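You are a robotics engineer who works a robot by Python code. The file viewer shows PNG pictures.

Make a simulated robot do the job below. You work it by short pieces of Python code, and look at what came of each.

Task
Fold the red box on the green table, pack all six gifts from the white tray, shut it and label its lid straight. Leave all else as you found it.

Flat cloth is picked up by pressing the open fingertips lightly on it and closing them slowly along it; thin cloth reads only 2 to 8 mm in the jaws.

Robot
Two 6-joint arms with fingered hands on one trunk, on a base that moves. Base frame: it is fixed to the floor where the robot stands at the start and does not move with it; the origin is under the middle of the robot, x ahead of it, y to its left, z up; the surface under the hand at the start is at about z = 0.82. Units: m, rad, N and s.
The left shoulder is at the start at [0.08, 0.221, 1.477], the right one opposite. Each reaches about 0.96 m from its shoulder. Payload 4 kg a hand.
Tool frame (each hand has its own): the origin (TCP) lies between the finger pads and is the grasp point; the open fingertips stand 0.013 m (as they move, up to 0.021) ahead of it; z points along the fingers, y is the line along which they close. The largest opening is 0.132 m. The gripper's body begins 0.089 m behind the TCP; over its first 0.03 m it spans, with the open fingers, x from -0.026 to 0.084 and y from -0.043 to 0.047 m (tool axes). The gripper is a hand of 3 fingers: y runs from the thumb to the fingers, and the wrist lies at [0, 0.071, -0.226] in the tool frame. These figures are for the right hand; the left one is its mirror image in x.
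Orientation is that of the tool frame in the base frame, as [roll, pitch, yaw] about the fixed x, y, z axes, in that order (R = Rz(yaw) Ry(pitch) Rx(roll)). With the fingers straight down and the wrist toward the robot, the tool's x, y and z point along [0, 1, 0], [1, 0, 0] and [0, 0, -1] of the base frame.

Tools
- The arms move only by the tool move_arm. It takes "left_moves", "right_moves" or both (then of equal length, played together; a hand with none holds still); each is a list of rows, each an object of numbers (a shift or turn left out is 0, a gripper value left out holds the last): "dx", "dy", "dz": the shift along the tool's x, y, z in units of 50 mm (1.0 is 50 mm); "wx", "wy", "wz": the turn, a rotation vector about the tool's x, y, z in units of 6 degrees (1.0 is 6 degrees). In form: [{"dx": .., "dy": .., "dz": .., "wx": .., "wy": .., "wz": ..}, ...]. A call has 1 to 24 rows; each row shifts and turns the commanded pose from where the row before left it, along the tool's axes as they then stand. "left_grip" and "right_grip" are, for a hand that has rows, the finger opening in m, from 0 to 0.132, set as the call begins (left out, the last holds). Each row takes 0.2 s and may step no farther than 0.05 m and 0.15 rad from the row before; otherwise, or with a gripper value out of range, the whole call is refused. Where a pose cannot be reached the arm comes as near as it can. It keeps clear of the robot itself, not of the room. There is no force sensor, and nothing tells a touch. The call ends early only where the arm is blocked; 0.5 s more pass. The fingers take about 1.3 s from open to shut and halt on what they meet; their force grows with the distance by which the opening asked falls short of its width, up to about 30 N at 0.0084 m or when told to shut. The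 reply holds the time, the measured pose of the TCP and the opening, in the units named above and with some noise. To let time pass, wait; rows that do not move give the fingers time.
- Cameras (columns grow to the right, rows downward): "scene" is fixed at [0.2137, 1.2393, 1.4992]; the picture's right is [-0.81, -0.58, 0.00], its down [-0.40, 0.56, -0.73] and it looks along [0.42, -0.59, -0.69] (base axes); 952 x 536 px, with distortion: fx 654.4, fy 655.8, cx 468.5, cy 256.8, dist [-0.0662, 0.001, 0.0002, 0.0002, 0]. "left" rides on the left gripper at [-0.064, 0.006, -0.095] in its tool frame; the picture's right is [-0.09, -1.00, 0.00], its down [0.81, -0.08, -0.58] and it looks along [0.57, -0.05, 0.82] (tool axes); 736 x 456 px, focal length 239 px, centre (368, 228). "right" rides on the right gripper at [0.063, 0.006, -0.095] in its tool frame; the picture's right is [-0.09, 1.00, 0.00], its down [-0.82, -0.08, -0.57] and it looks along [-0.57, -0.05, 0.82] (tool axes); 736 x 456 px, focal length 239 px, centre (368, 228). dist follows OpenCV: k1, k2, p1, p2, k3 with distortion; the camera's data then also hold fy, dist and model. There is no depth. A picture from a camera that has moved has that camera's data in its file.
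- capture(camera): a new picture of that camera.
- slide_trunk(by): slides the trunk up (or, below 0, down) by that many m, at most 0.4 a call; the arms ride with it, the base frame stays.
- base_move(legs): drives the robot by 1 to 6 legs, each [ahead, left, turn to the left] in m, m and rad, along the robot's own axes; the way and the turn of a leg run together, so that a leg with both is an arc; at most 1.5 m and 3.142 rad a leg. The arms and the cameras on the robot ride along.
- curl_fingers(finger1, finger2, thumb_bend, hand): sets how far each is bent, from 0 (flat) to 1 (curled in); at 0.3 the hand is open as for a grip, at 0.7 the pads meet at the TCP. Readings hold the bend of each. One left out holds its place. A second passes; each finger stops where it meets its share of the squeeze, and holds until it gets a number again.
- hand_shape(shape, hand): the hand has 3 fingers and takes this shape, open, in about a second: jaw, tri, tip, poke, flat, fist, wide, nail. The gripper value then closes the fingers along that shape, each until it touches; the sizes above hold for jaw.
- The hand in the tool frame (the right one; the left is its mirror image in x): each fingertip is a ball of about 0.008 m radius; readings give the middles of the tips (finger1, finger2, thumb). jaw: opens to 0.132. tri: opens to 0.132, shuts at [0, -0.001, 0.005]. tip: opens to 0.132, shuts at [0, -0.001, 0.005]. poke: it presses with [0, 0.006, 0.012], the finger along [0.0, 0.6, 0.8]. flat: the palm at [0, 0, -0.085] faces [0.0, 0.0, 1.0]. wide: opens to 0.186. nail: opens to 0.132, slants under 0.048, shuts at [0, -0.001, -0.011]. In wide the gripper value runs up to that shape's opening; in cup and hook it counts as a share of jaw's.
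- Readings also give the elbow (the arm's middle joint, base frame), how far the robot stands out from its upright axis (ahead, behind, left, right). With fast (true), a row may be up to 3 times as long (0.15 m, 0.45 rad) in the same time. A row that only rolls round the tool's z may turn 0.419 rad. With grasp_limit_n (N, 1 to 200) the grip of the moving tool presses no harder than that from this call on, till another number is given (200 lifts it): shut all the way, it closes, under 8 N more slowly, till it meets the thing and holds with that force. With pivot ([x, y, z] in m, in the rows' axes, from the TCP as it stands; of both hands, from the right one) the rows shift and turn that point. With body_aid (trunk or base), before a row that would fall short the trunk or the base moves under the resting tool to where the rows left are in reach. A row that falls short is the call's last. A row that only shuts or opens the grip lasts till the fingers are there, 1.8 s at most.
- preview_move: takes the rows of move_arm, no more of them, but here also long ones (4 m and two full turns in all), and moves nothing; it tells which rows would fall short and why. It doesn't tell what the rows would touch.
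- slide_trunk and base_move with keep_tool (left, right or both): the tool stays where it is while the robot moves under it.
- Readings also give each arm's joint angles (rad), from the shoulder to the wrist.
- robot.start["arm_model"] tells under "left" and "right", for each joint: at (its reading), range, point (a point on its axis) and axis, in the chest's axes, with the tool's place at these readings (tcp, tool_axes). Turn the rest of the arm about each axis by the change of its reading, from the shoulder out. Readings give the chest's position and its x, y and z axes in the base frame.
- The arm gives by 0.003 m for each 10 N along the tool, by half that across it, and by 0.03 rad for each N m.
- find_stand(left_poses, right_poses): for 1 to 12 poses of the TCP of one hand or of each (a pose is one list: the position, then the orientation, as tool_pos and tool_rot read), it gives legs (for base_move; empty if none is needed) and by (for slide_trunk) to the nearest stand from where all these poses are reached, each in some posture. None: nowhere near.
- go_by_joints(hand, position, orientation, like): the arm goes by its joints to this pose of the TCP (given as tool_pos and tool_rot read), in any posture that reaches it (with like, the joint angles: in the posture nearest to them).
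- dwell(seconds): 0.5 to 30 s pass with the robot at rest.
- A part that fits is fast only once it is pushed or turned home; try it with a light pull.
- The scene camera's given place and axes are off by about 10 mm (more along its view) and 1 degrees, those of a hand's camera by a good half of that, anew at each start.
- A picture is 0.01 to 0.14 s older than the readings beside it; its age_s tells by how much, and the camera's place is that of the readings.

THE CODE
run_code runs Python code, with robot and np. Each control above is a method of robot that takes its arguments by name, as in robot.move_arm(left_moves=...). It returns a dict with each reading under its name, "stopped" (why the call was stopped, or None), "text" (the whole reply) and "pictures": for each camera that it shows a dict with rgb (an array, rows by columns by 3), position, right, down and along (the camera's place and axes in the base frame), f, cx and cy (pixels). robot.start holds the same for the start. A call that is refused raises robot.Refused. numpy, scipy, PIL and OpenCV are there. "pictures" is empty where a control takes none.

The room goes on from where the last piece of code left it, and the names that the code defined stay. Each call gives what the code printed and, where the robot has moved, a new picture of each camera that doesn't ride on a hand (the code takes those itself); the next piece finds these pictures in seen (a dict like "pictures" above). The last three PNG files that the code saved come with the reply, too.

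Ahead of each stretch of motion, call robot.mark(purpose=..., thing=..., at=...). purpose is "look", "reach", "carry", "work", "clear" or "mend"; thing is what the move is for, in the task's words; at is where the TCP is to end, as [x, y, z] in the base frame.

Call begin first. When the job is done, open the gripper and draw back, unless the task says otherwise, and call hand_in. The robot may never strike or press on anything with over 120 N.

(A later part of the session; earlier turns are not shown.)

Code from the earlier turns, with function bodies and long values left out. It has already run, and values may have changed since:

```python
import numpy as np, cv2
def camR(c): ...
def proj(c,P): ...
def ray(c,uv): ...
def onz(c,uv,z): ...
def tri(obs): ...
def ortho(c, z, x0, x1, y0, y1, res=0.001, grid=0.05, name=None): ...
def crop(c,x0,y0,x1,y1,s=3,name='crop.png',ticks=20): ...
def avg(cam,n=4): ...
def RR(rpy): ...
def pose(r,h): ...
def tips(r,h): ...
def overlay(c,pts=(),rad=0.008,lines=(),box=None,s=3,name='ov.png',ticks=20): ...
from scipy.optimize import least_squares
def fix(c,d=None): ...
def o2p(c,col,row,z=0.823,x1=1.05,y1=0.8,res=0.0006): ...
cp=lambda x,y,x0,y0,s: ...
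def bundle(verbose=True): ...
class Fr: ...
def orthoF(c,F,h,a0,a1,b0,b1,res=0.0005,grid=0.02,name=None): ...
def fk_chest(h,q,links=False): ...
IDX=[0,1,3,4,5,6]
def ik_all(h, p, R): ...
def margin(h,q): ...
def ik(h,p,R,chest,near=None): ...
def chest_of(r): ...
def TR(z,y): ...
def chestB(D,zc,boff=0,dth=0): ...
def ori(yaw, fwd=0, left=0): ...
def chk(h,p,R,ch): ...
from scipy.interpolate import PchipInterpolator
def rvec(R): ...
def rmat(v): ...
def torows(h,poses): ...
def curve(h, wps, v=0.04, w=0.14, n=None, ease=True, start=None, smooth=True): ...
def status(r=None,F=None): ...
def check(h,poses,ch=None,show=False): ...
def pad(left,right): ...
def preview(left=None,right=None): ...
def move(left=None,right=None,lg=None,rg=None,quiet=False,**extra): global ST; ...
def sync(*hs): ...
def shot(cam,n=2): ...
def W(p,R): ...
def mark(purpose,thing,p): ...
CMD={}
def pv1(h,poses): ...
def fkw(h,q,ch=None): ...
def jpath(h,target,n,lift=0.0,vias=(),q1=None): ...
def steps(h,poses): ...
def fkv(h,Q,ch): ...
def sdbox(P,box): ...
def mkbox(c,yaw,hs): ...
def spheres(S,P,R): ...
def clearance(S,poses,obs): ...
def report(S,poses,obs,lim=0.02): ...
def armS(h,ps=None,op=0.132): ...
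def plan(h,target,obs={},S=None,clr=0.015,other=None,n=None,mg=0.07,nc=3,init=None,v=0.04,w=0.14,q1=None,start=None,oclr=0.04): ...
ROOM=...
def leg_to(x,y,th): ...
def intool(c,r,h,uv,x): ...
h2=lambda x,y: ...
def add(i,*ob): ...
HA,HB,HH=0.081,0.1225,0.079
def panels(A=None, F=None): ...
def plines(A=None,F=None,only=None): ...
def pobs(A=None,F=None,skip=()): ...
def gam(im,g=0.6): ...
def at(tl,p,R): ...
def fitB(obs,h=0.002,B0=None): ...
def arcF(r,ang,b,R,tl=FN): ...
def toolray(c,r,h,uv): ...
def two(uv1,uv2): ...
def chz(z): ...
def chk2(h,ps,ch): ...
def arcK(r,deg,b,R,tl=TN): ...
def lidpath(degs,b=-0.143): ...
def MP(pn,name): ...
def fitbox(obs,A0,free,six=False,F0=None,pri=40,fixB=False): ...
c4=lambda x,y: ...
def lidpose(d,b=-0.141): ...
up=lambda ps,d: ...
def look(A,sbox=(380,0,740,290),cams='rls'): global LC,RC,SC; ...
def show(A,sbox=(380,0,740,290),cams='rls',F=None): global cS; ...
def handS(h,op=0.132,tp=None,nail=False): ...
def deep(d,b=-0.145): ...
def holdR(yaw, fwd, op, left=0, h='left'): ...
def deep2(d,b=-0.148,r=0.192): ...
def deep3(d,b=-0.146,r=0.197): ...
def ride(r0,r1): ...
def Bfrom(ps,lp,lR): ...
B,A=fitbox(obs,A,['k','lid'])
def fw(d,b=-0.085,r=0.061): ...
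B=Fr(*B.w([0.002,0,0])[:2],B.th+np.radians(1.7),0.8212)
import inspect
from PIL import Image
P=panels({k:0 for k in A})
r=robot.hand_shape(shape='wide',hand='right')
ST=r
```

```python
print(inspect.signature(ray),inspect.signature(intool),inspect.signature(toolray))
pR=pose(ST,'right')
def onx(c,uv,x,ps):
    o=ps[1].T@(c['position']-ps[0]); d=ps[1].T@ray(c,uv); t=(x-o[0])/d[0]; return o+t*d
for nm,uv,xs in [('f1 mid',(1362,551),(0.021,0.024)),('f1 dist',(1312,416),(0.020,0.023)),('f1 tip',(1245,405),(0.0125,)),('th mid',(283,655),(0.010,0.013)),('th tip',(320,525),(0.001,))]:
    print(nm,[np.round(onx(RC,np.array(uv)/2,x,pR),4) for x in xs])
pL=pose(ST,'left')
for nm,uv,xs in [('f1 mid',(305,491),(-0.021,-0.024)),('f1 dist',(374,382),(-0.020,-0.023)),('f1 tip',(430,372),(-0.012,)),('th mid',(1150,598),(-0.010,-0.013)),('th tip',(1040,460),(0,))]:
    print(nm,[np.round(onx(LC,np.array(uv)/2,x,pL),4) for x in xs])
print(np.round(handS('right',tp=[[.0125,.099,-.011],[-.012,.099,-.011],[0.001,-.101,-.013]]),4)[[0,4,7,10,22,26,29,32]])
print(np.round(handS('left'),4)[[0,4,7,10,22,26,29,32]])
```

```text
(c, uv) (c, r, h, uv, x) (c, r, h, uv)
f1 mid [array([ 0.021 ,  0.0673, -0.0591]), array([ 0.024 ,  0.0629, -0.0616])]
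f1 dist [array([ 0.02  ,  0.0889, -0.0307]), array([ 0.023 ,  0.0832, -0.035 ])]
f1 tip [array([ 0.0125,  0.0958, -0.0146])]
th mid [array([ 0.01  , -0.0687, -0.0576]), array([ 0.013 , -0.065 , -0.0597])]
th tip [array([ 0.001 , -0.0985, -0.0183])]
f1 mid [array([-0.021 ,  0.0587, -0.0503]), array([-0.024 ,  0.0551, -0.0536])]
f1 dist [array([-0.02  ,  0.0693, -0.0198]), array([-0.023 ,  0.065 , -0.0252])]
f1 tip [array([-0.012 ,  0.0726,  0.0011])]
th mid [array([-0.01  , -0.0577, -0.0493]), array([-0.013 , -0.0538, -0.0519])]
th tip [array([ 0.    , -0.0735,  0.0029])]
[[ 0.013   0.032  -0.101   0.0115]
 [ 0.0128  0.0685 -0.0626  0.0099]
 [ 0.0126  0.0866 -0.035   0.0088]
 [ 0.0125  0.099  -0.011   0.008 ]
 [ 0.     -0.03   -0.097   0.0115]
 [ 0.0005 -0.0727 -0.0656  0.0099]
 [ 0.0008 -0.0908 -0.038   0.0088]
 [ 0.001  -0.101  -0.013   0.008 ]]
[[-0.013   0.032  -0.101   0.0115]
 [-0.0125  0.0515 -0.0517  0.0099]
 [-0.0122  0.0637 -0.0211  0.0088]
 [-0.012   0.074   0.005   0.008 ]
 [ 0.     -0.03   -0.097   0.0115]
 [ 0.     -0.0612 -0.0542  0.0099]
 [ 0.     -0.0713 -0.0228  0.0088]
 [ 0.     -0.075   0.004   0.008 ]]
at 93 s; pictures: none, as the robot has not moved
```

```python
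A['f']=63.5
TH=0.003
def pdist(P,pan):
    # P: n x 4 world spheres -> clearance to the plate, local coords
    o,R=pan[1]; V=pan[2]; q=(P[:,:3]-o)@R; z=q[:,2]+TH/2; xy=q[:,:2]
    V2=np.roll(V,-1,0); E=V2-V; D=xy[:,None]-V[None]; t=np.clip((D*E).sum(2)/(E*E).sum(1),0,1)
    de=np.linalg.norm(D-t[...,None]*E,axis=2).min(1); cr=E[None,:,0]*D[...,1]-E[None,:,1]*D[...,0]
    ins=(cr>=0).all(1)|(cr<=0).all(1); de=np.where(ins,0,de)
    return np.hypot(de,np.maximum(abs(z)-TH/2,0))-P[:,3],np.c_[xy,z]
def wtips(h,op):
    sx=1 if h=='right' else -1; z=np.interp(op,[0,.132,.15,.168,.186],[.005,.005,.001,-.005,-.012])
    return np.array([[.012*sx,op/2+.0075,z],[-.012*sx,op/2+.0075,z],[0,-op/2-.0085,z-.001]])
def dense(S):
    out=[]
    for k in range(3):
        F=S[11*k:11*k+11]; t=np.linspace(0,10,31); out.append(np.array([np.interp(t,np.arange(11),F[:,i]) for i in range(4)]).T)
    return np.vstack(out+[S[33:]])
_hs={}
def HS(h,op):
    k=(h,round(op,4))
    if k not in _hs: _hs[k]=dense(handS(h,tp=wtips(h,op)))
    return _hs[k]
def sname(i): return ['f1','f2','th'][i//31]+'@%d'%((30-i%31)*3.77) if i<93 else ['palm','cam','heel','neck','wrist'][i-93]
def wS(S,ps): return np.c_[S[:,:3]@ps[1].T+ps[0],S[:,3]]
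PK={'f':'front','k':'back'}
def simpush(h,poses,ops,A0,keys,watch=None,verbose=True,every=1,lim=0.012,sub=3):
    A1=dict(A0); log=[]
    ops=np.broadcast_to(ops,len(poses))
    for i in range(len(poses)):
        for s in (np.linspace(0,1,sub+1)[1:] if i else [1]):
            j=max(i-1,0); ps=(poses[j][0]+s*(poses[i][0]-poses[j][0]),poses[j][1]@rmat(s*rvec(poses[j][1].T@poses[i][1])))
            P=wS(HS(h,ops[j]+s*(ops[i]-ops[j])),ps); ct={}
            for k in keys:
                nm=PK.get(k,k)
                for it in range(60):
                    d,q=pdist(P,panels(A1)[nm]); m=d.argmin()
                    if d[m]>-1e-4: break
                    ct[k]=(sname(m),np.round(q[m]*1000).astype(int).tolist())
                    if q[m,2]>0.0: ct[k]+=('WRONG SIDE %.1f'%(d[m]*1000),); break
                    A1[k]=A1.get(k,0)+0.5
        pn=panels(A1); near=[]
        for nm in pn:
            if nm in [PK.get(k,k) for k in ct]: continue
            d,q=pdist(P,pn[nm]); m=d.argmin()
            if d[m]<lim: near.append('%s:%s %.0f'%(nm,sname(m),d[m]*1000))
        hh=P[:,2]-P[:,3]-0.8205; aa=(P[:,:3]-B.o)@B.R; hh=np.where(aa[:,0]+P[:,3]>EDGE(aa[:,1]),hh,1); m=hh.argmin()
        if hh[m]<lim: near.append('table:%s %.0f'%(sname(m),hh[m]*1000))
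        log.append(dict(A1))
        if verbose and (i%every==0 or i==len(poses)-1): print(i,{k:round(float(A1.get(k,0))) for k in keys},ct,near)
    return log
def EDGE(b):
    p=B.l([0.3805,-0.128,0.82]); q=B.l([0.2505,0.886,0.82]); return p[0]+(b-p[1])*(q[0]-p[0])/(q[1]-p[1])
def Vori(sg,al,ga=0,ro=0,yaw=180):
    # sg +1: hand on the right pointing to +b. al tilt from vertical, ga turn about vertical, ro raises the +a side
    return rmat([0,0,np.radians(ga)])@rmat([0,-np.radians(ro),0])@rmat([sg*np.radians(al),0,0])@ori(yaw)
def FM(h,op): return wtips(h,op)[:2].mean(0)
def TM(h,op): return wtips(h,op)[2]
print(EDGE(np.array([-.28,0,.28])))
op=0.185
K1=at(FM('right',op),[-0.150,-0.170,0.028],Vori(1,42,-14,10))
K2=at(FM('right',op),[-0.115,-0.172,0.032],Vori(1,52,-14,2))
K3=at(FM('right',op),[-0.072,-0.165,0.046],Vori(1,54,-16,-5))
K4=at(FM('right',op),[-0.070,-0.155,0.048],Vori(1,54,-4,-6))
pA=curve('right',[K1,K2,K3,K4],v=0.025,w=0.12)
print(len(pA),steps('right',pA)); check('right',pA)
lg=simpush('right',[CMD['right']]+pA,op,A,['efr','ekr'])
for K in [K1,K2,K3,K4]: print(np.round(B.l(K[0]+K[1]@TM('right',op)),3),chk2('right',K,chz(1.477)))
print(ROOM.keys())
```

```text
[-0.0491 -0.0432 -0.0374]
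13 (np.float64(0.023966660714588927), np.float64(0.11505656066636875))
right 13 rows; margins [0.6  0.52 0.1  0.03 0.25 0.34 0.37 0.31 0.25 0.15 0.08 0.12 0.13] max dq 5.88 end q [ 0.3   0.05  1.3   1.06 -1.01  2.87]
0 {'efr': 0, 'ekr': 0} {} []
1 {'efr': 0, 'ekr': 0} {} []
2 {'efr': 0, 'ekr': 0} {} []
3 {'efr': 0, 'ekr': 0} {} []
4 {'efr': 0, 'ekr': 0} {} []
5 {'efr': 0, 'ekr': 0} {} []
6 {'efr': 0, 'ekr': 0} {} []
7 {'efr': 0, 'ekr': 0} {} []
8 {'efr': 0, 'ekr': 0} {} ['efr:f2@41 1']
9 {'efr': 20, 'ekr': 0} {'efr': ('f2@49', [75, -64, -10])} []
10 {'efr': 38, 'ekr': 0} {'efr': ('f2@0', [44, -44, -9])} []
11 {'efr': 56, 'ekr': 0} {'efr': ('f2@0', [50, -44, -9])} ['ekr:th@0 11']
12 {'efr': 62, 'ekr': 8} {'efr': ('f2@0', [46, -44, -9]), 'ekr': ('th@33', [83, 55, -8])} []
13 {'efr': 68, 'ekr': 18} {'efr': ('f2@0', [44, -45, -9]), 'ekr': ('th@56', [82, 58, -9])} []
[ 0.042 -0.219  0.064] [ 0.39 -0.34  1.73  1.08 -0.78  2.63] m=0.37 elb=[-0.49 -0.18  0.29]
[ 0.08  -0.221  0.04 ] [ 0.42 -0.16  1.51  1.15 -0.91  2.73] m=0.27 elb=[-0.43 -0.2   0.28]
[ 0.12  -0.221  0.029] [ 0.37 -0.04  1.4   1.05 -0.89  2.94] m=0.06 elb=[-0.38 -0.22  0.28]
[ 0.129 -0.17   0.028] [ 0.3   0.05  1.3   1.06 -1.01  2.87] m=0.13 elb=[-0.35 -0.23  0.28]
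dict_keys(['table', 'disp', 'label', 'counter', 'board', 'tray'])
at 93 s; pictures: none, as the robot has not moved
```

```python
op=0.185
for al in (45,55,65,75):
  for ga in (-15,0,12):
    K=at([0,0,0],[0.01,-0.125,0.04],Vori(1,al,ga,0,0))
    print(al,ga,chk2('right',K,chz(1.477)))
for al in (45,55,65,75):
  for yaw in (0,180):
    K=at([0,0,0],[0.0,0.125,0.04],Vori(-1,al,0,0,yaw))
    print('L',al,yaw,chk2('left',K,chz(1.477)))
print({k:(np.round(B.l(v[0]),3),np.round(v[-1],3)) for k,v in ROOM.items()})
```

```text
45 -15 [ 0.17  0.22  1.17  0.74 -2.09 -0.08] m=-0.08 elb=[-0.29 -0.24  0.3 ]
45 0 [ 0.13  0.36  0.98  0.57 -2.18 -0.32] m=-0.17 elb=[-0.24 -0.24  0.32]
45 12 [ 0.09  0.47  0.8   0.4  -2.19 -0.54] m=-0.19 elb=[-0.2  -0.23  0.34]
55 -15 [ 0.23  0.25  1.04  0.82 -2.08 -0.25] m=-0.07 elb=[-0.28 -0.24  0.3 ]
55 0 [ 0.18  0.43  0.77  0.62 -2.15 -0.49] m=-0.14 elb=[-0.22 -0.25  0.33]
55 12 [ 0.13  0.62  0.43  0.43 -2.09 -0.73] m=-0.08 elb=[-0.16 -0.25  0.37]
65 -15 [ 0.27  0.31  0.84  0.88 -2.06 -0.44] m=-0.06 elb=[-0.26 -0.26  0.31]
65 0 [ 0.22  0.61  0.33  0.63 -2.03 -0.75] m=-0.02 elb=[-0.17 -0.27  0.37]
65 12 far
75 -15 [ 0.3   0.45  0.49  0.89 -2.02 -0.7 ] m=-0.01 elb=[-0.22 -0.27  0.33]
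75 0 far
75 12 far
L 45 0 [ 0.13  0.3   1.06  0.6  -2.19 -0.28] m=-0.18 elb=[-0.25  0.25  0.31]
L 45 180 [ 0.18 -0.11  1.56  0.93 -0.93  2.89] m=0.11 elb=[-0.4   0.23  0.28]
L 55 0 [ 0.18  0.35  0.89  0.66 -2.16 -0.44] m=-0.16 elb=[-0.24  0.26  0.32]
L 55 180 [ 0.25 -0.07  1.43  1.16 -0.98  2.77] m=0.23 elb=[-0.39  0.23  0.28]
L 65 0 [ 0.22  0.46  0.6   0.69 -2.12 -0.65] m=-0.11 elb=[-0.2   0.27  0.33]
L 65 180 [ 0.31 -0.02  1.27  1.36 -1.06  2.66] m=0.34 elb=[-0.37  0.24  0.28]
L 75 0 far
L 75 180 [ 0.35  0.05  1.07  1.55 -1.14  2.57] m=0.44 elb=[-0.35  0.25  0.28]
{'table': (array([ 0.263,  0.098, -0.051]), array([0.292, 0.63 , 0.05 ])), 'disp': (array([ 0.097, -0.413,  0.029]), array([0.062, 0.055, 0.044])), 'label': (array([ 0.074, -0.42 ,  0.069]), array([0.06 , 0.042, 0.004])), 'counter': (array([ 0.85 , -0.505, -0.021]), array([0.3 , 0.3 , 0.11])), 'board': (array([0.456, 0.479, 0.139]), array([0.095, 0.215, 0.145])), 'tray': (array([0.151, 0.499, 0.024]), array([0.115, 0.15 , 0.03 ]))}
at 93 s; pictures: none, as the robot has not moved
```

```python
def chB(D,b,z,dth=0):
    # chest for a robot standing D before the box centre, b to the left
    th=B.th+np.radians(dth); p=B.w([-D,b,0]); return (np.array([p[0]+0.003*np.cos(th),p[1]+0.003*np.sin(th),z]),rmat([0,0,th]))
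def mg(h,ps,ch,flip=False):
    sols=ik_all(h,ch[1].T@(ps[0]-ch[0]),ch[1].T@ps[1])
    sols=[s for s in sols if (s[5]>0)==flip]
    return max([margin(h,s) for s in sols]) if sols else -9
print(chz(1.477))
for z in (1.477,1.53,1.58):
  for D in (0.30,0.36,0.42,0.48):
    print(z,D,[round(mg('right',at([0,0,0],[0.0,-0.125,0.04],Vori(1,al,ga,0,0)),chB(D,0.01,z)),2) for al in (45,55,65) for ga in (-12,0,10)])
```

```text
(array([-0.1193,  0.3528,  1.474 ]), array([[ 0.9908, -0.1356,  0.0007],
       [ 0.1356,  0.9908, -0.0004],
       [-0.0007,  0.0005,  1.    ]]))
1.477 0.3 [np.float64(-0.22), np.float64(-0.31), np.float64(-0.36), np.float64(-0.25), np.float64(-0.33), np.float64(-0.38), np.float64(-0.28), np.float64(-0.35), np.float64(-0.4)]
1.477 0.36 [np.float64(-0.2), np.float64(-0.29), np.float64(-0.34), np.float64(-0.21), np.float64(-0.3), np.float64(-0.35), np.float64(-0.23), np.float64(-0.3), np.float64(-0.35)]
1.477 0.42 [np.float64(-0.17), np.float64(-0.25), np.float64(-0.3), np.float64(-0.17), np.float64(-0.25), np.float64(-0.28), np.float64(-0.17), np.float64(-0.23), np.float64(-0.25)]
1.477 0.48 [np.float64(-0.12), np.float64(-0.18), np.float64(-0.21), np.float64(-0.1), np.float64(-0.16), np.float64(-0.15), np.float64(-0.09), np.float64(-0.09), -9]
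1.53 0.3 [np.float64(-0.1), np.float64(-0.17), np.float64(-0.21), np.float64(-0.12), np.float64(-0.19), np.float64(-0.23), np.float64(-0.14), np.float64(-0.2), np.float64(-0.22)]
1.53 0.36 [np.float64(-0.07), np.float64(-0.15), np.float64(-0.19), np.float64(-0.08), np.float64(-0.15), np.float64(-0.18), np.float64(-0.09), np.float64(-0.13), np.float64(-0.14)]
1.53 0.42 [np.float64(-0.03), np.float64(-0.09), np.float64(-0.12), np.float64(-0.03), np.float64(-0.07), np.float64(-0.07), np.float64(-0.01), np.float64(0.02), -9]
1.53 0.48 [np.float64(0.04), np.float64(0.01), np.float64(0.06), np.float64(0.07), -9, -9, -9, -9, -9]
1.58 0.3 [np.float64(0.04), np.float64(-0.02), np.float64(-0.06), np.float64(0.02), np.float64(-0.03), np.float64(-0.05), np.float64(0.02), np.float64(0.01), np.float64(0.03)]
1.58 0.36 [np.float64(0.07), np.float64(0.01), np.float64(-0.01), np.float64(0.07), np.float64(0.04), np.float64(0.06), np.float64(0.11), -9, -9]
1.58 0.42 [np.float64(0.13), np.float64(0.1), np.float64(0.14), np.float64(0.16), -9, -9, -9, -9, -9]
1.58 0.48 [np.float64(0.27), -9, -9, -9, -9, -9, -9, -9, -9]
at 93 s; pictures: none, as the robot has not moved
```

```python
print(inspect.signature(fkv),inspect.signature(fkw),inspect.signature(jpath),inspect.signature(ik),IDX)
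def sols(h,ps,ch=None):
    ch=ch or chest_of(ST); return ik_all(h,ch[1].T@(ps[0]-ch[0]),ch[1].T@ps[1])
def qflip(h,ps,flip=True,ch=None): return [s for s in sols(h,ps,ch) if (s[5]>0)==flip][0]
q0=np.array(ST['right_joint angles'])
for K in [K1,K2,K3,K4]: print(np.round(qflip('right',K),2))
def jl(h,q0,q1,n=16):
    Q=q0+np.linspace(0,1,n+1)[:,None]*(q1-q0); o=fkv(h,Q,chest_of(ST)); return [(o[0][i],o[1][i]) for i in range(n+1)]
K0=at(FM('right',op),[-0.165,-0.172,0.035],Vori(1,45,-14,8))
pj=jl('right',q0,qflip('right',K0))
for ps in pj[::2]: print(np.round(B.l(ps[0]),3),np.round(B.R.T@ps[1][:,2],2),np.round(B.l(ps[0]+ps[1]@TM('right',op)),3),np.round(B.l(ps[0]+ps[1]@FM('right',op)),3))
lg=simpush('right',pj,op,A,[],lim=0.03)
LS=armS('left'); 
print([round(float((np.linalg.norm(wS(HS('right',op),ps)[:,None,:3]-LS[None,:,:3],axis=2)-HS('right',op)[:,None,3]-LS[None,:,3]).min()),3) for ps in pj])
```

```text
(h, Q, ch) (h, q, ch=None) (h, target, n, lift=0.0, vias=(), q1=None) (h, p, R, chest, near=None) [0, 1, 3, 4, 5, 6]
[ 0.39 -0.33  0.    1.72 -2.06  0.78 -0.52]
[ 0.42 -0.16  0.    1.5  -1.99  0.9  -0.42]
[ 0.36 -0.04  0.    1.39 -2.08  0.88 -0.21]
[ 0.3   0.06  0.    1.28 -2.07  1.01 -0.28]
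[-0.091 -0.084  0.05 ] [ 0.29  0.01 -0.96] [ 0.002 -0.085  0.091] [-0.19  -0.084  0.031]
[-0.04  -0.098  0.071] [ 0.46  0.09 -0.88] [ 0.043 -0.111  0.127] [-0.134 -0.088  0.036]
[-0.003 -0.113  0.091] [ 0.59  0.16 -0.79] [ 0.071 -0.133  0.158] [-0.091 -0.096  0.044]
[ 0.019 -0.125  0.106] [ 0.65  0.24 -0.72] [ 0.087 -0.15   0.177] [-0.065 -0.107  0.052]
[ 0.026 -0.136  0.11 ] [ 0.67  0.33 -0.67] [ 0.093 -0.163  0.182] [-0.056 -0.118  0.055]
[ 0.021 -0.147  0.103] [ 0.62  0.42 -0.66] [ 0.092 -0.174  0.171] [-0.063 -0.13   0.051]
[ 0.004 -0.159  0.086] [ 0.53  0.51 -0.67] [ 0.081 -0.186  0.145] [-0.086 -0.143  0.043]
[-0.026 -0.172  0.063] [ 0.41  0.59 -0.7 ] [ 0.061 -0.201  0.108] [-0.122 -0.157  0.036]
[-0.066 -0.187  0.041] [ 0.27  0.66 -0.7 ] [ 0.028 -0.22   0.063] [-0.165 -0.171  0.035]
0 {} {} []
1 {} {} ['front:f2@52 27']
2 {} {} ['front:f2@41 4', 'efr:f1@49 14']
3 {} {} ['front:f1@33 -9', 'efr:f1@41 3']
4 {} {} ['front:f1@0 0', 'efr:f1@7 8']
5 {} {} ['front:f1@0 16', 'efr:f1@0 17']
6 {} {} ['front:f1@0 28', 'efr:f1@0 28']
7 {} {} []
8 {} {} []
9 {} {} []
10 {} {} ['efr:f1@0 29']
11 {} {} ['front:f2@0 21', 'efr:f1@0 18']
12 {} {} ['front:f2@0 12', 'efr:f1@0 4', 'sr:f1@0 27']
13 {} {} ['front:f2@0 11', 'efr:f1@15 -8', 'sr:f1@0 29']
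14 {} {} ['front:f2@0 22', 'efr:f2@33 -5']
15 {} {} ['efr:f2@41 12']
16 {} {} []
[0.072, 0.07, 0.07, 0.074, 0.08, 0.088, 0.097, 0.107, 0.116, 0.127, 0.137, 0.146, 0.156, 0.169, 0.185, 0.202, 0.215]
at 93 s; pictures: none, as the robot has not moved
```

```python
def wflip(h,q0,q1,tl,pts,n,ease=True):
    # wrist joints go straight; shoulder and elbow keep the tool point tl on the path through pts (box frame)
    ch=chest_of(ST); f=lambda q:[x[0] for x in fkv(h,q[None],ch)[:2]]
    p0,R0=f(q0); p1,R1=f(q1); P=np.array([p0+R0@tl]+[B.w(p) for p in pts]+[p1+R1@tl])
    s=np.r_[0,np.cumsum(np.linalg.norm(np.diff(P,axis=0),axis=1))]; s/=s[-1]; I=PchipInterpolator(s,P)
    u=np.linspace(0,1,n+1)[1:]; u=0.5*u+0.5*(0.5-0.5*np.cos(np.pi*u)) if ease else u
    out=[];Q=[]
    for t in u:
        q=q0+t*(q1-q0)
        def res(x):
            q[[0,1,3]]=x; p,R=f(q); return p+R@tl-I(t)
        res(least_squares(res,q[[0,1,3]].copy()).x); out.append(tuple(f(q))); Q.append(q.copy())
    return out,np.array(Q)
qc=[s for s in sols('right',CMD['right']) if s[5]<0][0]
K0=at(FM('right',op),[-0.150,-0.172,0.028],Vori(1,48,-14,6))
pF,Q=wflip('right',qc,qflip('right',K0),FM('right',op),[[-0.19,-0.14,0.03]],12)
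print(np.round(Q,2),steps('right',pF))
lg=simpush('right',pF,op,A,[],lim=0.03)
K2=at(FM('right',op),[-0.115,-0.172,0.032],Vori(1,53,-14,1))
pA=curve('right',[K2,K3],v=0.02,w=0.12,start=pF[-1])
print(preview(right=pF+pA))
```

```text
[[-0.59 -0.46  0.    1.96 -0.8  -0.69 -2.12]
 [-0.55 -0.52  0.    1.98 -0.88 -0.58 -2.01]
 [-0.47 -0.58  0.    1.99 -0.98 -0.45 -1.87]
 [-0.35 -0.62  0.    1.99 -1.1  -0.29 -1.71]
 [-0.2  -0.65  0.    1.98 -1.23 -0.12 -1.54]
 [-0.02 -0.66  0.    1.96 -1.36  0.05 -1.36]
 [ 0.16 -0.65  0.    1.93 -1.5   0.23 -1.18]
 [ 0.31 -0.6   0.    1.89 -1.62  0.4  -1.  ]
 [ 0.41 -0.53  0.    1.84 -1.74  0.55 -0.85]
 [ 0.45 -0.44  0.    1.77 -1.84  0.69 -0.71]
 [ 0.46 -0.35  0.    1.7  -1.93  0.8  -0.59]
 [ 0.45 -0.28  0.    1.63 -1.99  0.88 -0.51]] (np.float64(0.01612830125233657), np.float64(0.11811173997629015))
0 {} {} []
1 {} {} []
2 {} {} []
3 {} {} []
4 {} {} []
5 {} {} []
6 {} {} []
7 {} {} []
8 {} {} []
9 {} {} []
10 {} {} ['efr:f2@49 25']
11 {} {} ['efr:f2@52 16']
right hand would fall short: row 8, 9, 10, 11, 12, 13, 14 (row 8: the arm would meet the robot's body; short by 0.013 m and 0.087 rad; another posture of the arm reaches the last pose; with body_aid the robot looks for a place from which the rows are in reach)
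right fingertips at the last pose, as now bent (base frame): [[0.306, 0.234, 0.856], [0.31, 0.248, 0.875], [0.505, 0.213, 0.849]]
None
at 93 s; pictures: scene
```

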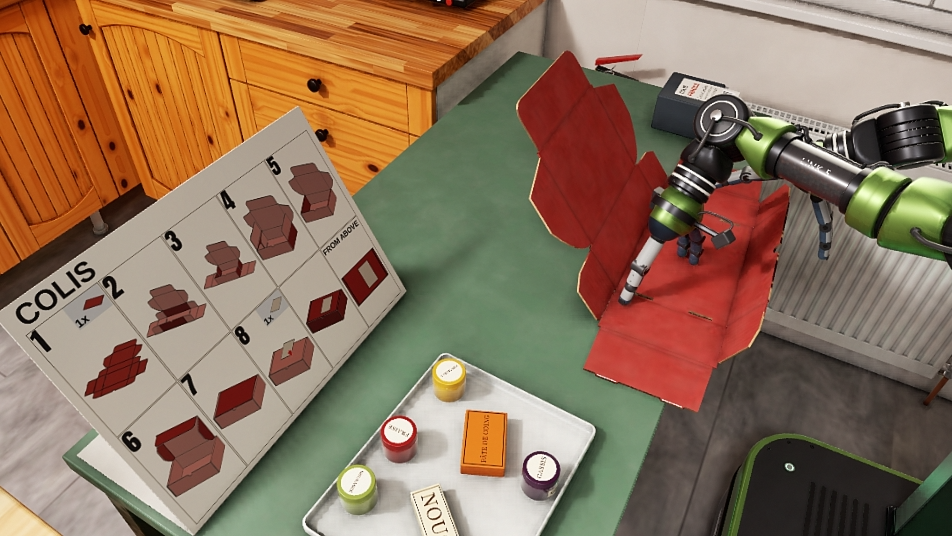

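```python
def best(h,ps,ch,flip=False):
    s=[s for s in sols(h,ps,ch) if (s[5]>0)==flip]
    if not s: return 'far'
    q=max(s,key=lambda s:margin(h,s)); return '%s m=%.2f'%(np.round(q[IDX],2),margin(h,q))
tests=[('right',K0,True),('right',at([0,0,0],[0.03,-0.125,0.04],Vori(1,58,10,0)),True),('right',at([0,0,0],[0.0,-0.09,0.055],Vori(1,55,0,0)),True),
('left',at([0,0,0],[-0.07,0.21,0.0],ori(-90,62)),False),('left',at([0,0,0],[-0.07,0.18,0.06],rmat([np.radians(45),0,0])@ori(-90,62)),False),
('left',at([0,0,0],[0,0.10,0.05],ori(-90,10,0)),False),('left',at([0,0,0],[0,0.12,0.13],ori(-90,10,-50)),False),('left',at([0,0,0],[0.07,0.16,0.05],ori(-90,0,-40)),False),('left',at([0,0,0],[0.0,0.13,0.05],Vori(-1,50)),True),('left',CMD['left'],False)]
for D,z in ((0.54,1.477),(0.58,1.477),(0.62,1.477),(0.58,1.53)):
    print(D,z)
    for h,ps,fl in tests: print('  ',h,best(h,ps,chB(D,0.01,z),fl))
```

```text
0.54 1.477
   right [ 0.39 -0.15  1.51 -2.01  0.82 -0.45] m=0.85
   right [ 0.24  0.34  0.86 -1.87  1.11 -0.6 ] m=0.83
   right [ 0.16  0.08  1.3  -2.    0.92 -0.31] m=0.86
   left [-0.44 -0.32  1.44 -1.37 -1.09 -0.  ] m=0.84
   left [-0.74 -0.17  1.24 -1.76 -1.64 -0.39] m=0.37
   left [-0.44  0.23  1.36 -0.7  -1.75 -1.14] m=0.26
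   left [ 0.04  0.14  1.65  0.17 -1.67 -1.54] m=0.33
   left [ 0.04  0.44  1.05  0.   -1.49 -1.61] m=0.52
   left [ 0.18  0.07  1.34 -2.1   0.93 -0.3 ] m=0.76
   left [-0.44  0.41  0.99 -0.69 -1.45 -1.45] m=0.56
0.58 1.477
   right [ 0.34 -0.05  1.41 -2.02  0.78 -0.42] m=0.84
   right [ 0.22  0.53  0.55 -1.8   1.06 -0.73] m=0.51
   right [ 0.14  0.19  1.16 -1.98  0.89 -0.34] m=0.88
   left [-0.37 -0.23  1.37 -1.38 -1.03 -0.04] m=0.93
   left [-0.64 -0.08  1.16 -1.8  -1.56 -0.37] m=0.45
   left [-0.41  0.34  1.2  -0.7  -1.69 -1.13] m=0.32
   left [ 0.03  0.25  1.5   0.17 -1.64 -1.54] m=0.37
   left [ 0.04  0.6   0.78  0.   -1.38 -1.61] m=0.62
   left [ 0.17  0.19  1.19 -2.08  0.91 -0.32] m=0.78
   left [-0.41  0.56  0.75 -0.71 -1.36 -1.41] m=0.65
0.62 1.477
   right [ 0.31  0.06  1.3  -2.02  0.75 -0.42] m=0.85
   right far
   right [ 0.13  0.32  0.97 -1.94  0.86 -0.4 ] m=0.92
   left [-0.32 -0.13  1.28 -1.39 -0.99 -0.06] m=1.02
   left [-0.57  0.01  1.06 -1.84 -1.5  -0.35] m=0.51
   left [-0.38  0.47  1.01 -0.7  -1.62 -1.11] m=0.39
   left [ 0.03  0.36  1.34  0.17 -1.59 -1.55] m=0.42
   left far
   left [ 0.15  0.32  1.01 -2.05  0.87 -0.37] m=0.82
   left far
0.58 1.53
   right [ 0.34  0.01  1.18 -1.85  0.72 -0.66] m=1.02
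   right far
   right [ 0.14  0.27  0.87 -1.82  0.83 -0.59] m=0.84
   left [-0.37 -0.13  1.09 -1.49 -1.01  0.17] m=1.00
   left [-0.64  0.05  0.81 -1.8  -1.61 -0.16] m=0.40
   left [-0.41  0.38  0.99 -0.7  -1.55 -1.02] m=0.45
   left [ 0.03  0.25  1.35  0.17 -1.49 -1.57] m=0.52
   left far
   left [ 0.17  0.26  0.93 -1.93  0.82 -0.55] m=0.89
   left far
at 93 s; pictures: none, as the robot has not moved
```

```python
J0=at(TM('right',op),[0.122,-0.222,0.040],Vori(1,48,-2,0))
pF,Q=wflip('right',qc,qflip('right',J0),FM('right',op),[[-0.165,-0.19,0.05],[-0.10,-0.228,0.06]],13)
print(np.round(Q,2),steps('right',pF))
lg=simpush('right',pF,op,A,[],lim=0.025)
J1=at(TM('right',op),[0.128,-0.180,0.026],Vori(1,53,12,-2))
J2=at(TM('right',op),[0.100,-0.172,0.036],Vori(1,54,15,2))
J3=at(TM('right',op),[0.072,-0.165,0.048],Vori(1,54,15,5))
J4=at(TM('right',op),[0.068,-0.158,0.050],Vori(1,54,3,5))
J5=at([0,0,0],[-0.005,-0.140,0.043],Vori(1,54,0,0))
pA=curve('right',[J1,J2,J3,J4,J5],v=0.02,w=0.1,start=pF[-1])
print(len(pA)); lg=simpush('right',pF[-1:]+pA,op,A,['efr','ekr'])
preview(right=(pF+pA)[:24])
print([round(float(clearance(HS('right',op),[ps],{k:ROOM[k] for k in ['disp','label']}).min()),3) for ps in pF+pA])
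```

```text
[[-0.57 -0.47  0.    1.97 -0.8  -0.69 -2.13]
 [-0.5  -0.54  0.    2.   -0.88 -0.58 -2.02]
 [-0.39 -0.6   0.    2.03 -0.98 -0.45 -1.9 ]
 [-0.24 -0.65  0.    2.03 -1.09 -0.29 -1.75]
 [-0.05 -0.67  0.    2.03 -1.21 -0.12 -1.59]
 [ 0.15 -0.67  0.    2.01 -1.34  0.06 -1.42]
 [ 0.33 -0.63  0.    1.98 -1.48  0.25 -1.25]
 [ 0.46 -0.56  0.    1.94 -1.61  0.43 -1.08]
 [ 0.53 -0.45  0.    1.88 -1.73  0.6  -0.91]
 [ 0.54 -0.33  0.    1.8  -1.84  0.75 -0.77]
 [ 0.52 -0.2   0.    1.69 -1.94  0.89 -0.64]
 [ 0.46 -0.07  0.    1.53 -2.02  1.   -0.54]
 [ 0.42  0.05  0.    1.33 -2.08  1.09 -0.46]] (np.float64(0.03223863149351214), np.float64(0.1993903194781716))
0 {} {} []
1 {} {} []
2 {} {} []
3 {} {} []
4 {} {} []
5 {} {} []
6 {} {} []
7 {} {} ['efr:f2@0 21']
8 {} {} ['efr:f2@0 12']
9 {} {} ['efr:f2@0 15']
10 {} {} ['efr:f2@0 18']
11 {} {} ['efr:f2@0 17']
12 {} {} ['efr:f2@0 16', 'ekr:th@0 15', 'tr:f1@0 23', 'ir:f1@0 21']
11
0 {'efr': 0, 'ekr': 0} {} []
1 {'efr': 0, 'ekr': 0} {} ['ekr:th@0 7']
2 {'efr': 0, 'ekr': 0} {} ['ekr:th@15 1']
3 {'efr': 0, 'ekr': 4} {'ekr': ('th@33', [82, 57, -8])} []
4 {'efr': 0, 'ekr': 14} {'ekr': ('th@41', [82, 54, -9])} ['ir:f1@0 11']
5 {'efr': 0, 'ekr': 28} {'ekr': ('th@37', [79, 45, -10])} ['efr:f2@0 10']
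6 {'efr': 0, 'ekr': 44} {'ekr': ('th@0', [53, 32, -9])} ['efr:f2@3 10']
7 {'efr': 0, 'ekr': 52} {'ekr': ('th@0', [58, 28, -9])} ['efr:f2@22 7']
8 {'efr': 4, 'ekr': 58} {'efr': ('f2@41', [77, -67, -7]), 'ekr': ('th@0', [56, 28, -9])} []
9 {'efr': 15, 'ekr': 62} {'efr': ('f2@52', [63, -73, -8]), 'ekr': ('th@0', [50, 30, -9])} []
10 {'efr': 36, 'ekr': 62} {'efr': ('f2@49', [56, -72, -10])} ['ekr:th@0 2']
11 {'efr': 46, 'ekr': 62} {'efr': ('f2@45', [54, -71, -10])} ['ekr:th@0 4']
right hand would fall short: row 7, 8, 9, 10, 11, 12, 13, 14, 15, 16, 17, 18, 19, 20, 21, 22, 23, 24 (row 7: the arm would meet the robot's body; short by 0.018 m and 0.07 rad; another posture of the arm reaches the last pose; with body_aid the robot looks for a place from which the rows are in reach)
right fingertips at the last pose, as now bent (base frame): [[0.274, 0.244, 0.86], [0.272, 0.258, 0.879], [0.471, 0.279, 0.871]]
Traceback (most recent call last):
  File "code71", line 14, in <module>
    print([round(float(clearance(HS('right',op),[ps],{k:ROOM[k] for k in ['disp','label']}).min()),3) for ps in pF+pA])
                       ^^^^^^^^^^^^^^^^^^^^^^^^^^^^^^^^^^^^^^^^^^^^^^^^^^^^^^^^^^^^^^^^^^^^^^^^
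AttributeError: 'dict' object has no attribute 'min'
at 93 s; pictures: scene
```

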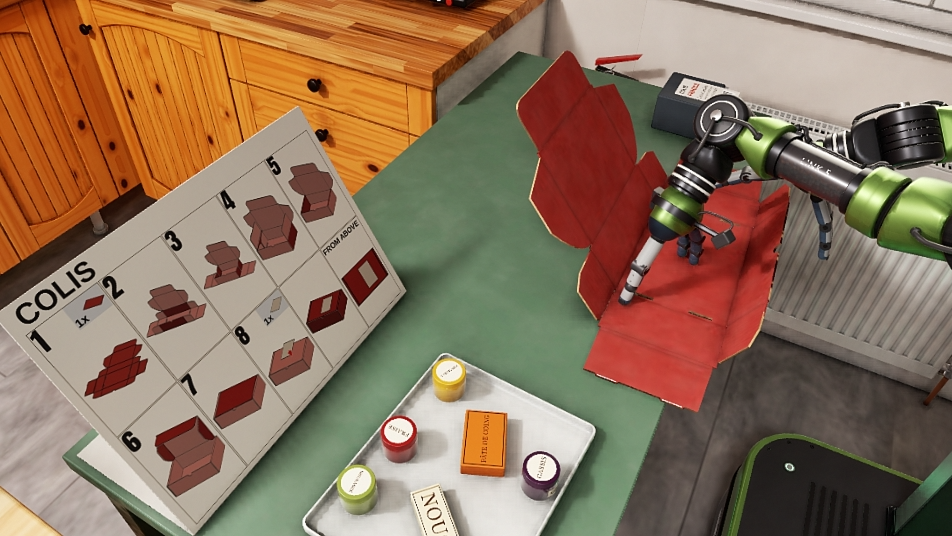

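```python
holdL=CMD['left']; keepR=CMD['right']
mark('reach','ears of the red box',CMD['right'][0])
ST=robot.base_move(legs=[[-0.09,0,0]],keep_tool='both')
print(ST['stopped'],ST['robot x, y, heading'])
sync(); status()
look(A,sbox=(560,80,920,420),cams='rl')
```

```text
None [-0.2088, 0.3429, 0.141]
left tcp [0.0318 0.0741 0.0138] err [0. 0. 0.] [0. 0. 0.] open 0.1319 jaw q [-0.41  0.49  0.89 -0.71 -1.42 -1.44]
   tips [[-0.0095, 0.0101, 0.0093], [0.0124, 0.0002, 0.0089], [0.062, 0.1426, 0.0092]]
right tcp [-0.0895 -0.0839  0.0472] err [0. 0. 0.] [0. 0. 0.] open 0.1837 wide q [-0.45 -0.22  1.79 -0.57 -0.71 -2.44]
   tips [[-0.1898, -0.0955, 0.0297], [-0.1886, -0.0717, 0.0292], [0.0045, -0.0838, 0.0898]]
t 95.8 stopped None chest z 1.4769
at 96 s; pictures: scene, r.png, l.png
```

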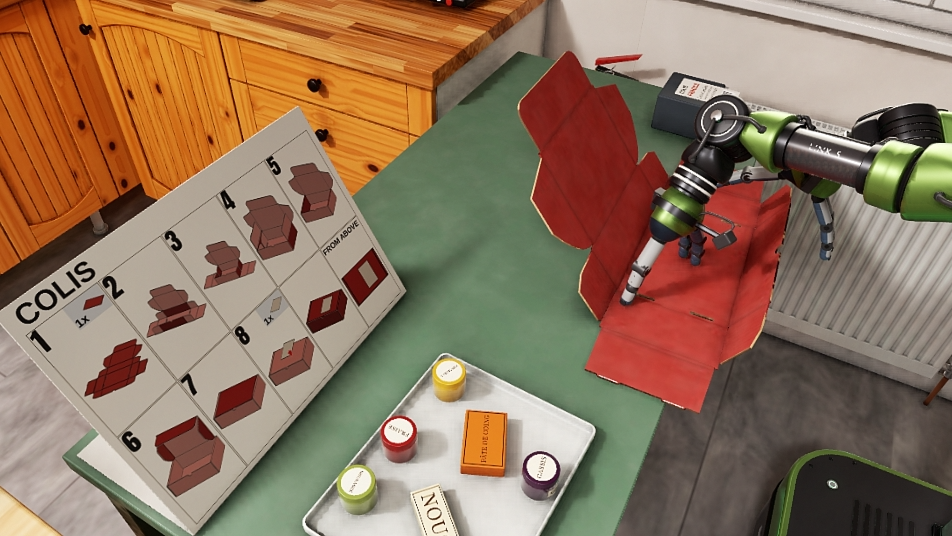

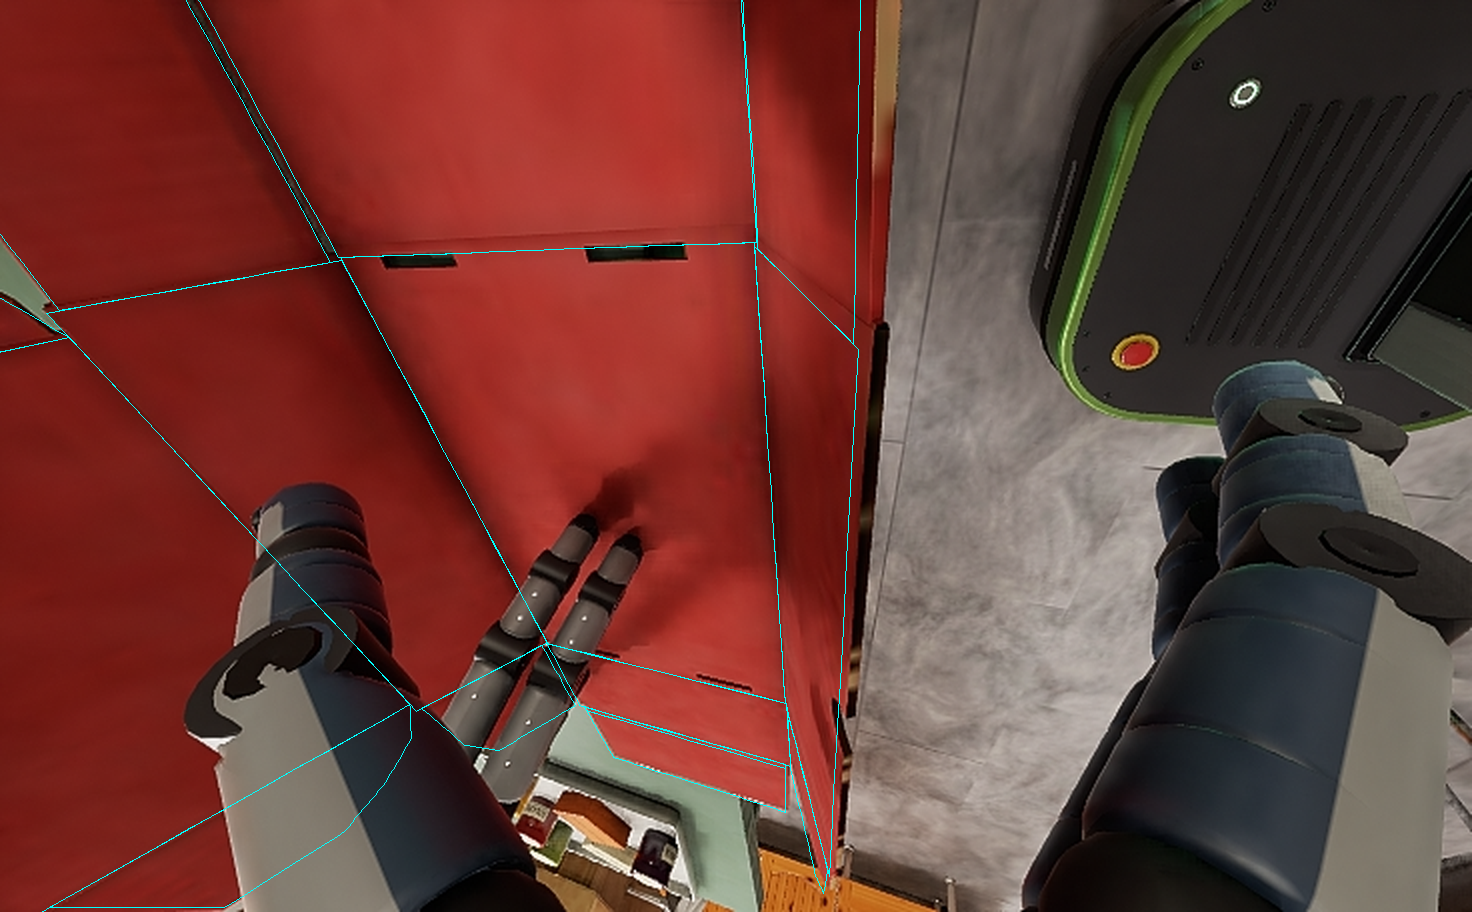

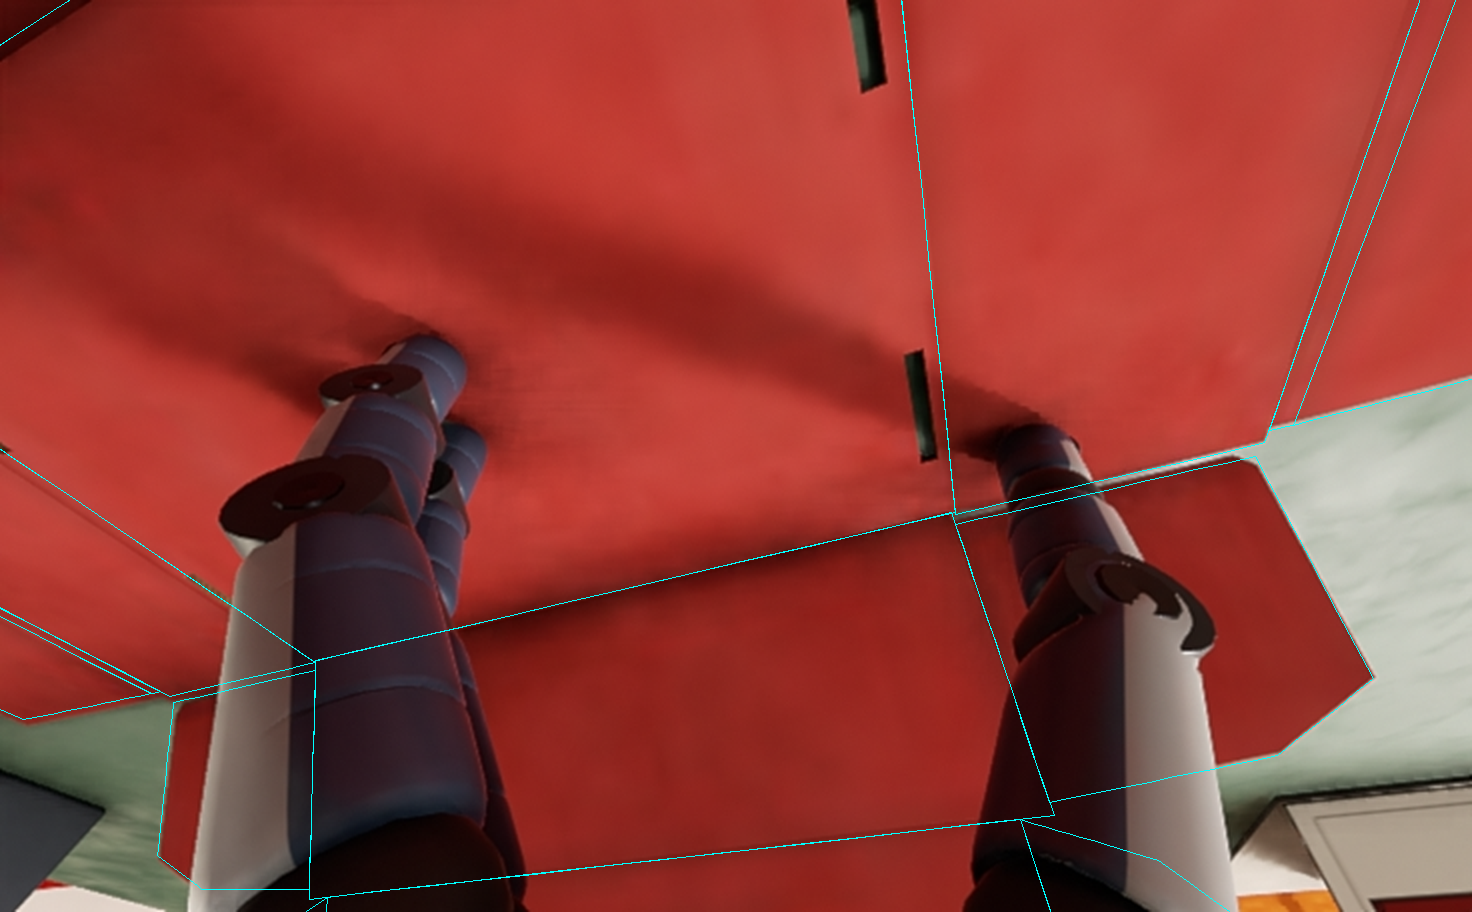

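```python
p=B.w([-0.0015,0,0]); B=Fr(p[0],p[1],B.th,0.8212); A['f']=62
qc=[s for s in sols('right',CMD['right']) if s[5]<0][0]
K0=at(FM('right',op),[-0.143,-0.172,0.028],Vori(1,46,-14,6))
pF,Q=wflip('right',qc,qflip('right',K0),FM('right',op),[[-0.178,-0.14,0.03]],12)
print(np.round(Q,2),steps('right',pF))
lg=simpush('right',pF,op,A,[],lim=0.02)
K2=at(FM('right',op),[-0.112,-0.172,0.033],Vori(1,52,-15,1))
K3=at(FM('right',op),[-0.074,-0.165,0.046],Vori(1,54,-16,-5))
K4=at(FM('right',op),[-0.074,-0.158,0.048],Vori(1,54,-5,-6))
K5=at([0,0,0],[0.012,-0.143,0.038],Vori(1,54,0,0))
pA=curve('right',[K2,K3,K4,K5],v=0.022,w=0.1,start=pF[-1])
print(len(pA)); lg=simpush('right',pF[-1:]+pA,op,A,['efr','ekr'])
preview(right=(pF+pA)[:24])
print(clearance(HS('right',op),pF+pA,{k:ROOM[k] for k in ['disp','label']}))
```

```text
[[-0.42 -0.25  0.    1.8  -0.63 -0.63 -2.35]
 [-0.39 -0.31  0.    1.84 -0.73 -0.53 -2.21]
 [-0.34 -0.37  0.    1.86 -0.86 -0.41 -2.04]
 [-0.26 -0.41  0.    1.86 -1.   -0.28 -1.85]
 [-0.16 -0.44  0.    1.85 -1.16 -0.13 -1.64]
 [-0.03 -0.44  0.    1.82 -1.32  0.03 -1.42]
 [ 0.09 -0.41  0.    1.79 -1.48  0.19 -1.2 ]
 [ 0.19 -0.36  0.    1.74 -1.63  0.34 -0.99]
 [ 0.26 -0.29  0.    1.68 -1.78  0.47 -0.8 ]
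 [ 0.3  -0.2   0.    1.6  -1.9   0.59 -0.63]
 [ 0.31 -0.12  0.    1.51 -2.    0.69 -0.49]
 [ 0.32 -0.05  0.    1.43 -2.08  0.77 -0.39]] (np.float64(0.015596709936408416), np.float64(0.123052899887523))
0 {} {} []
1 {} {} []
2 {} {} []
3 {} {} []
4 {} {} []
5 {} {} []
6 {} {} []
7 {} {} []
8 {} {} []
9 {} {} []
10 {} {} ['efr:f2@45 16']
11 {} {} ['efr:f2@45 8']
8
0 {'efr': 0, 'ekr': 0} {} ['efr:f2@45 8']
1 {'efr': 1, 'ekr': 0} {'efr': ('f2@41', [67, -70, -8])} []
2 {'efr': 20, 'ekr': 0} {'efr': ('f2@49', [76, -64, -10])} []
3 {'efr': 34, 'ekr': 0} {'efr': ('f2@45', [79, -57, -10])} []
4 {'efr': 56, 'ekr': 0} {'efr': ('f2@0', [49, -43, -9])} []
5 {'efr': 59, 'ekr': 0} {'efr': ('f2@0', [47, -44, -9]), 'ekr': ('th@11', [83, 49, -6])} []
6 {'efr': 63, 'ekr': 15} {'efr': ('f2@0', [44, -45, -9]), 'ekr': ('th@45', [81, 54, -9])} []
7 {'efr': 63, 'ekr': 31} {'ekr': ('th@60', [82, 58, -9])} ['efr:f2@0 0']
8 {'efr': 63, 'ekr': 40} {'ekr': ('th@60', [79, 59, -10])} ['efr:f2@0 2']
every row is in reach
right fingertips at the last pose, as now bent (base frame): [[0.288, 0.243, 0.857], [0.287, 0.258, 0.876], [0.488, 0.278, 0.868]]
{'disp': array([[0.3103, 0.3109, 0.3116, ..., 0.3329, 0.3288, 0.3671],
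       [0.3062, 0.3068, 0.3074, ..., 0.3282, 0.3268, 0.3673],
       [0.3007, 0.3012, 0.3018, ..., 0.3223, 0.3233, 0.3656],
       ...,
       [0.1112, 0.1152, 0.1191, ..., 0.099 , 0.063 , 0.0857],
       [0.1208, 0.1246, 0.1284, ..., 0.1104, 0.0719, 0.0901],
       [0.1266, 0.1303, 0.134 , ..., 0.1173, 0.0785, 0.0954]], shape=(20, 98)), 'label': array([[0.3138, 0.3143, 0.3149, ..., 0.3381, 0.3308, 0.3662],
       [0.3082, 0.3087, 0.3093, ..., 0.332 , 0.327 , 0.3647],
       [0.3011, 0.3016, 0.3022, ..., 0.3242, 0.3216, 0.3611],
       ...,
       [0.1238, 0.1274, 0.131 , ..., 0.1138, 0.0683, 0.0781],
       [0.1329, 0.1363, 0.1398, ..., 0.1242, 0.0771, 0.0828],
       [0.1379, 0.1412, 0.1447, ..., 0.13  , 0.083 , 0.0877]], shape=(20, 98))}
at 96 s; pictures: scene
```

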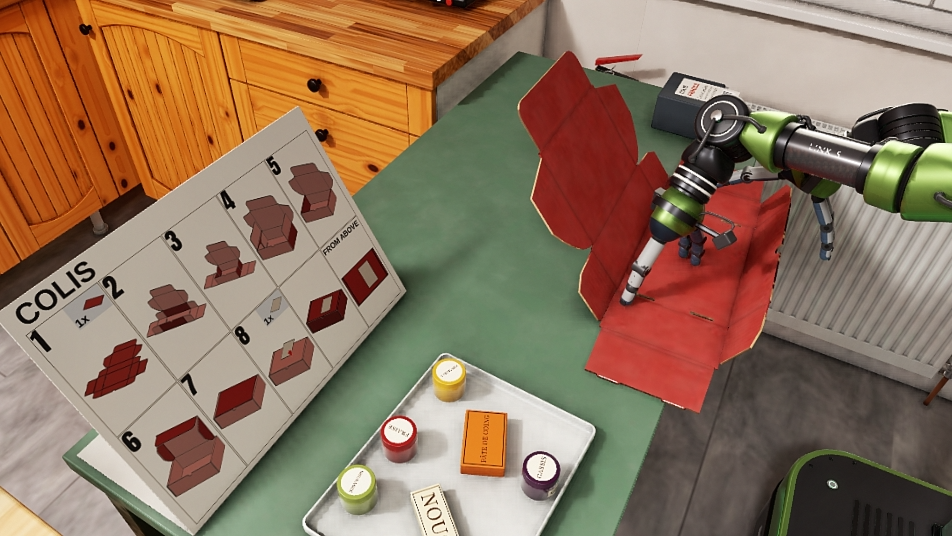

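```python
L0=CMD['left']; Lp=up(L0,-0.0075)
pl=[up(L0,-0.0075*min(1,(i+1)/4)) for i in range(len(pF))]
mark('reach','front right ear of the red box',pF[-1][0])
move(left=pl,right=pF)
look(A,sbox=(560,80,920,420),cams='r')
```

```text
left tcp [0.0343 0.0737 0.0131] err [ 1.  -0.3  6.8] [-0.1  0.  -0.1] open 0.1318 jaw q [-0.41  0.5   0.87 -0.7  -1.41 -1.44]
   tips [[-0.0071, 0.0109, 0.0083], [0.0152, 0.0014, 0.0086], [0.0646, 0.1422, 0.0084]]
right tcp [-0.0431 -0.1859  0.0296] err [ 0.5  1.2 -0.6] [-0.  -0.1 -0.2] open 0.1837 wide q [ 0.32 -0.06  1.45 -2.08  0.76 -0.38]
   tips [[-0.1446, -0.1774, 0.0191], [-0.1411, -0.1606, 0.0356], [0.0521, -0.22, 0.0501]]
t 99.6 stopped None chest z 1.4762
at 100 s; pictures: scene, r.png
```

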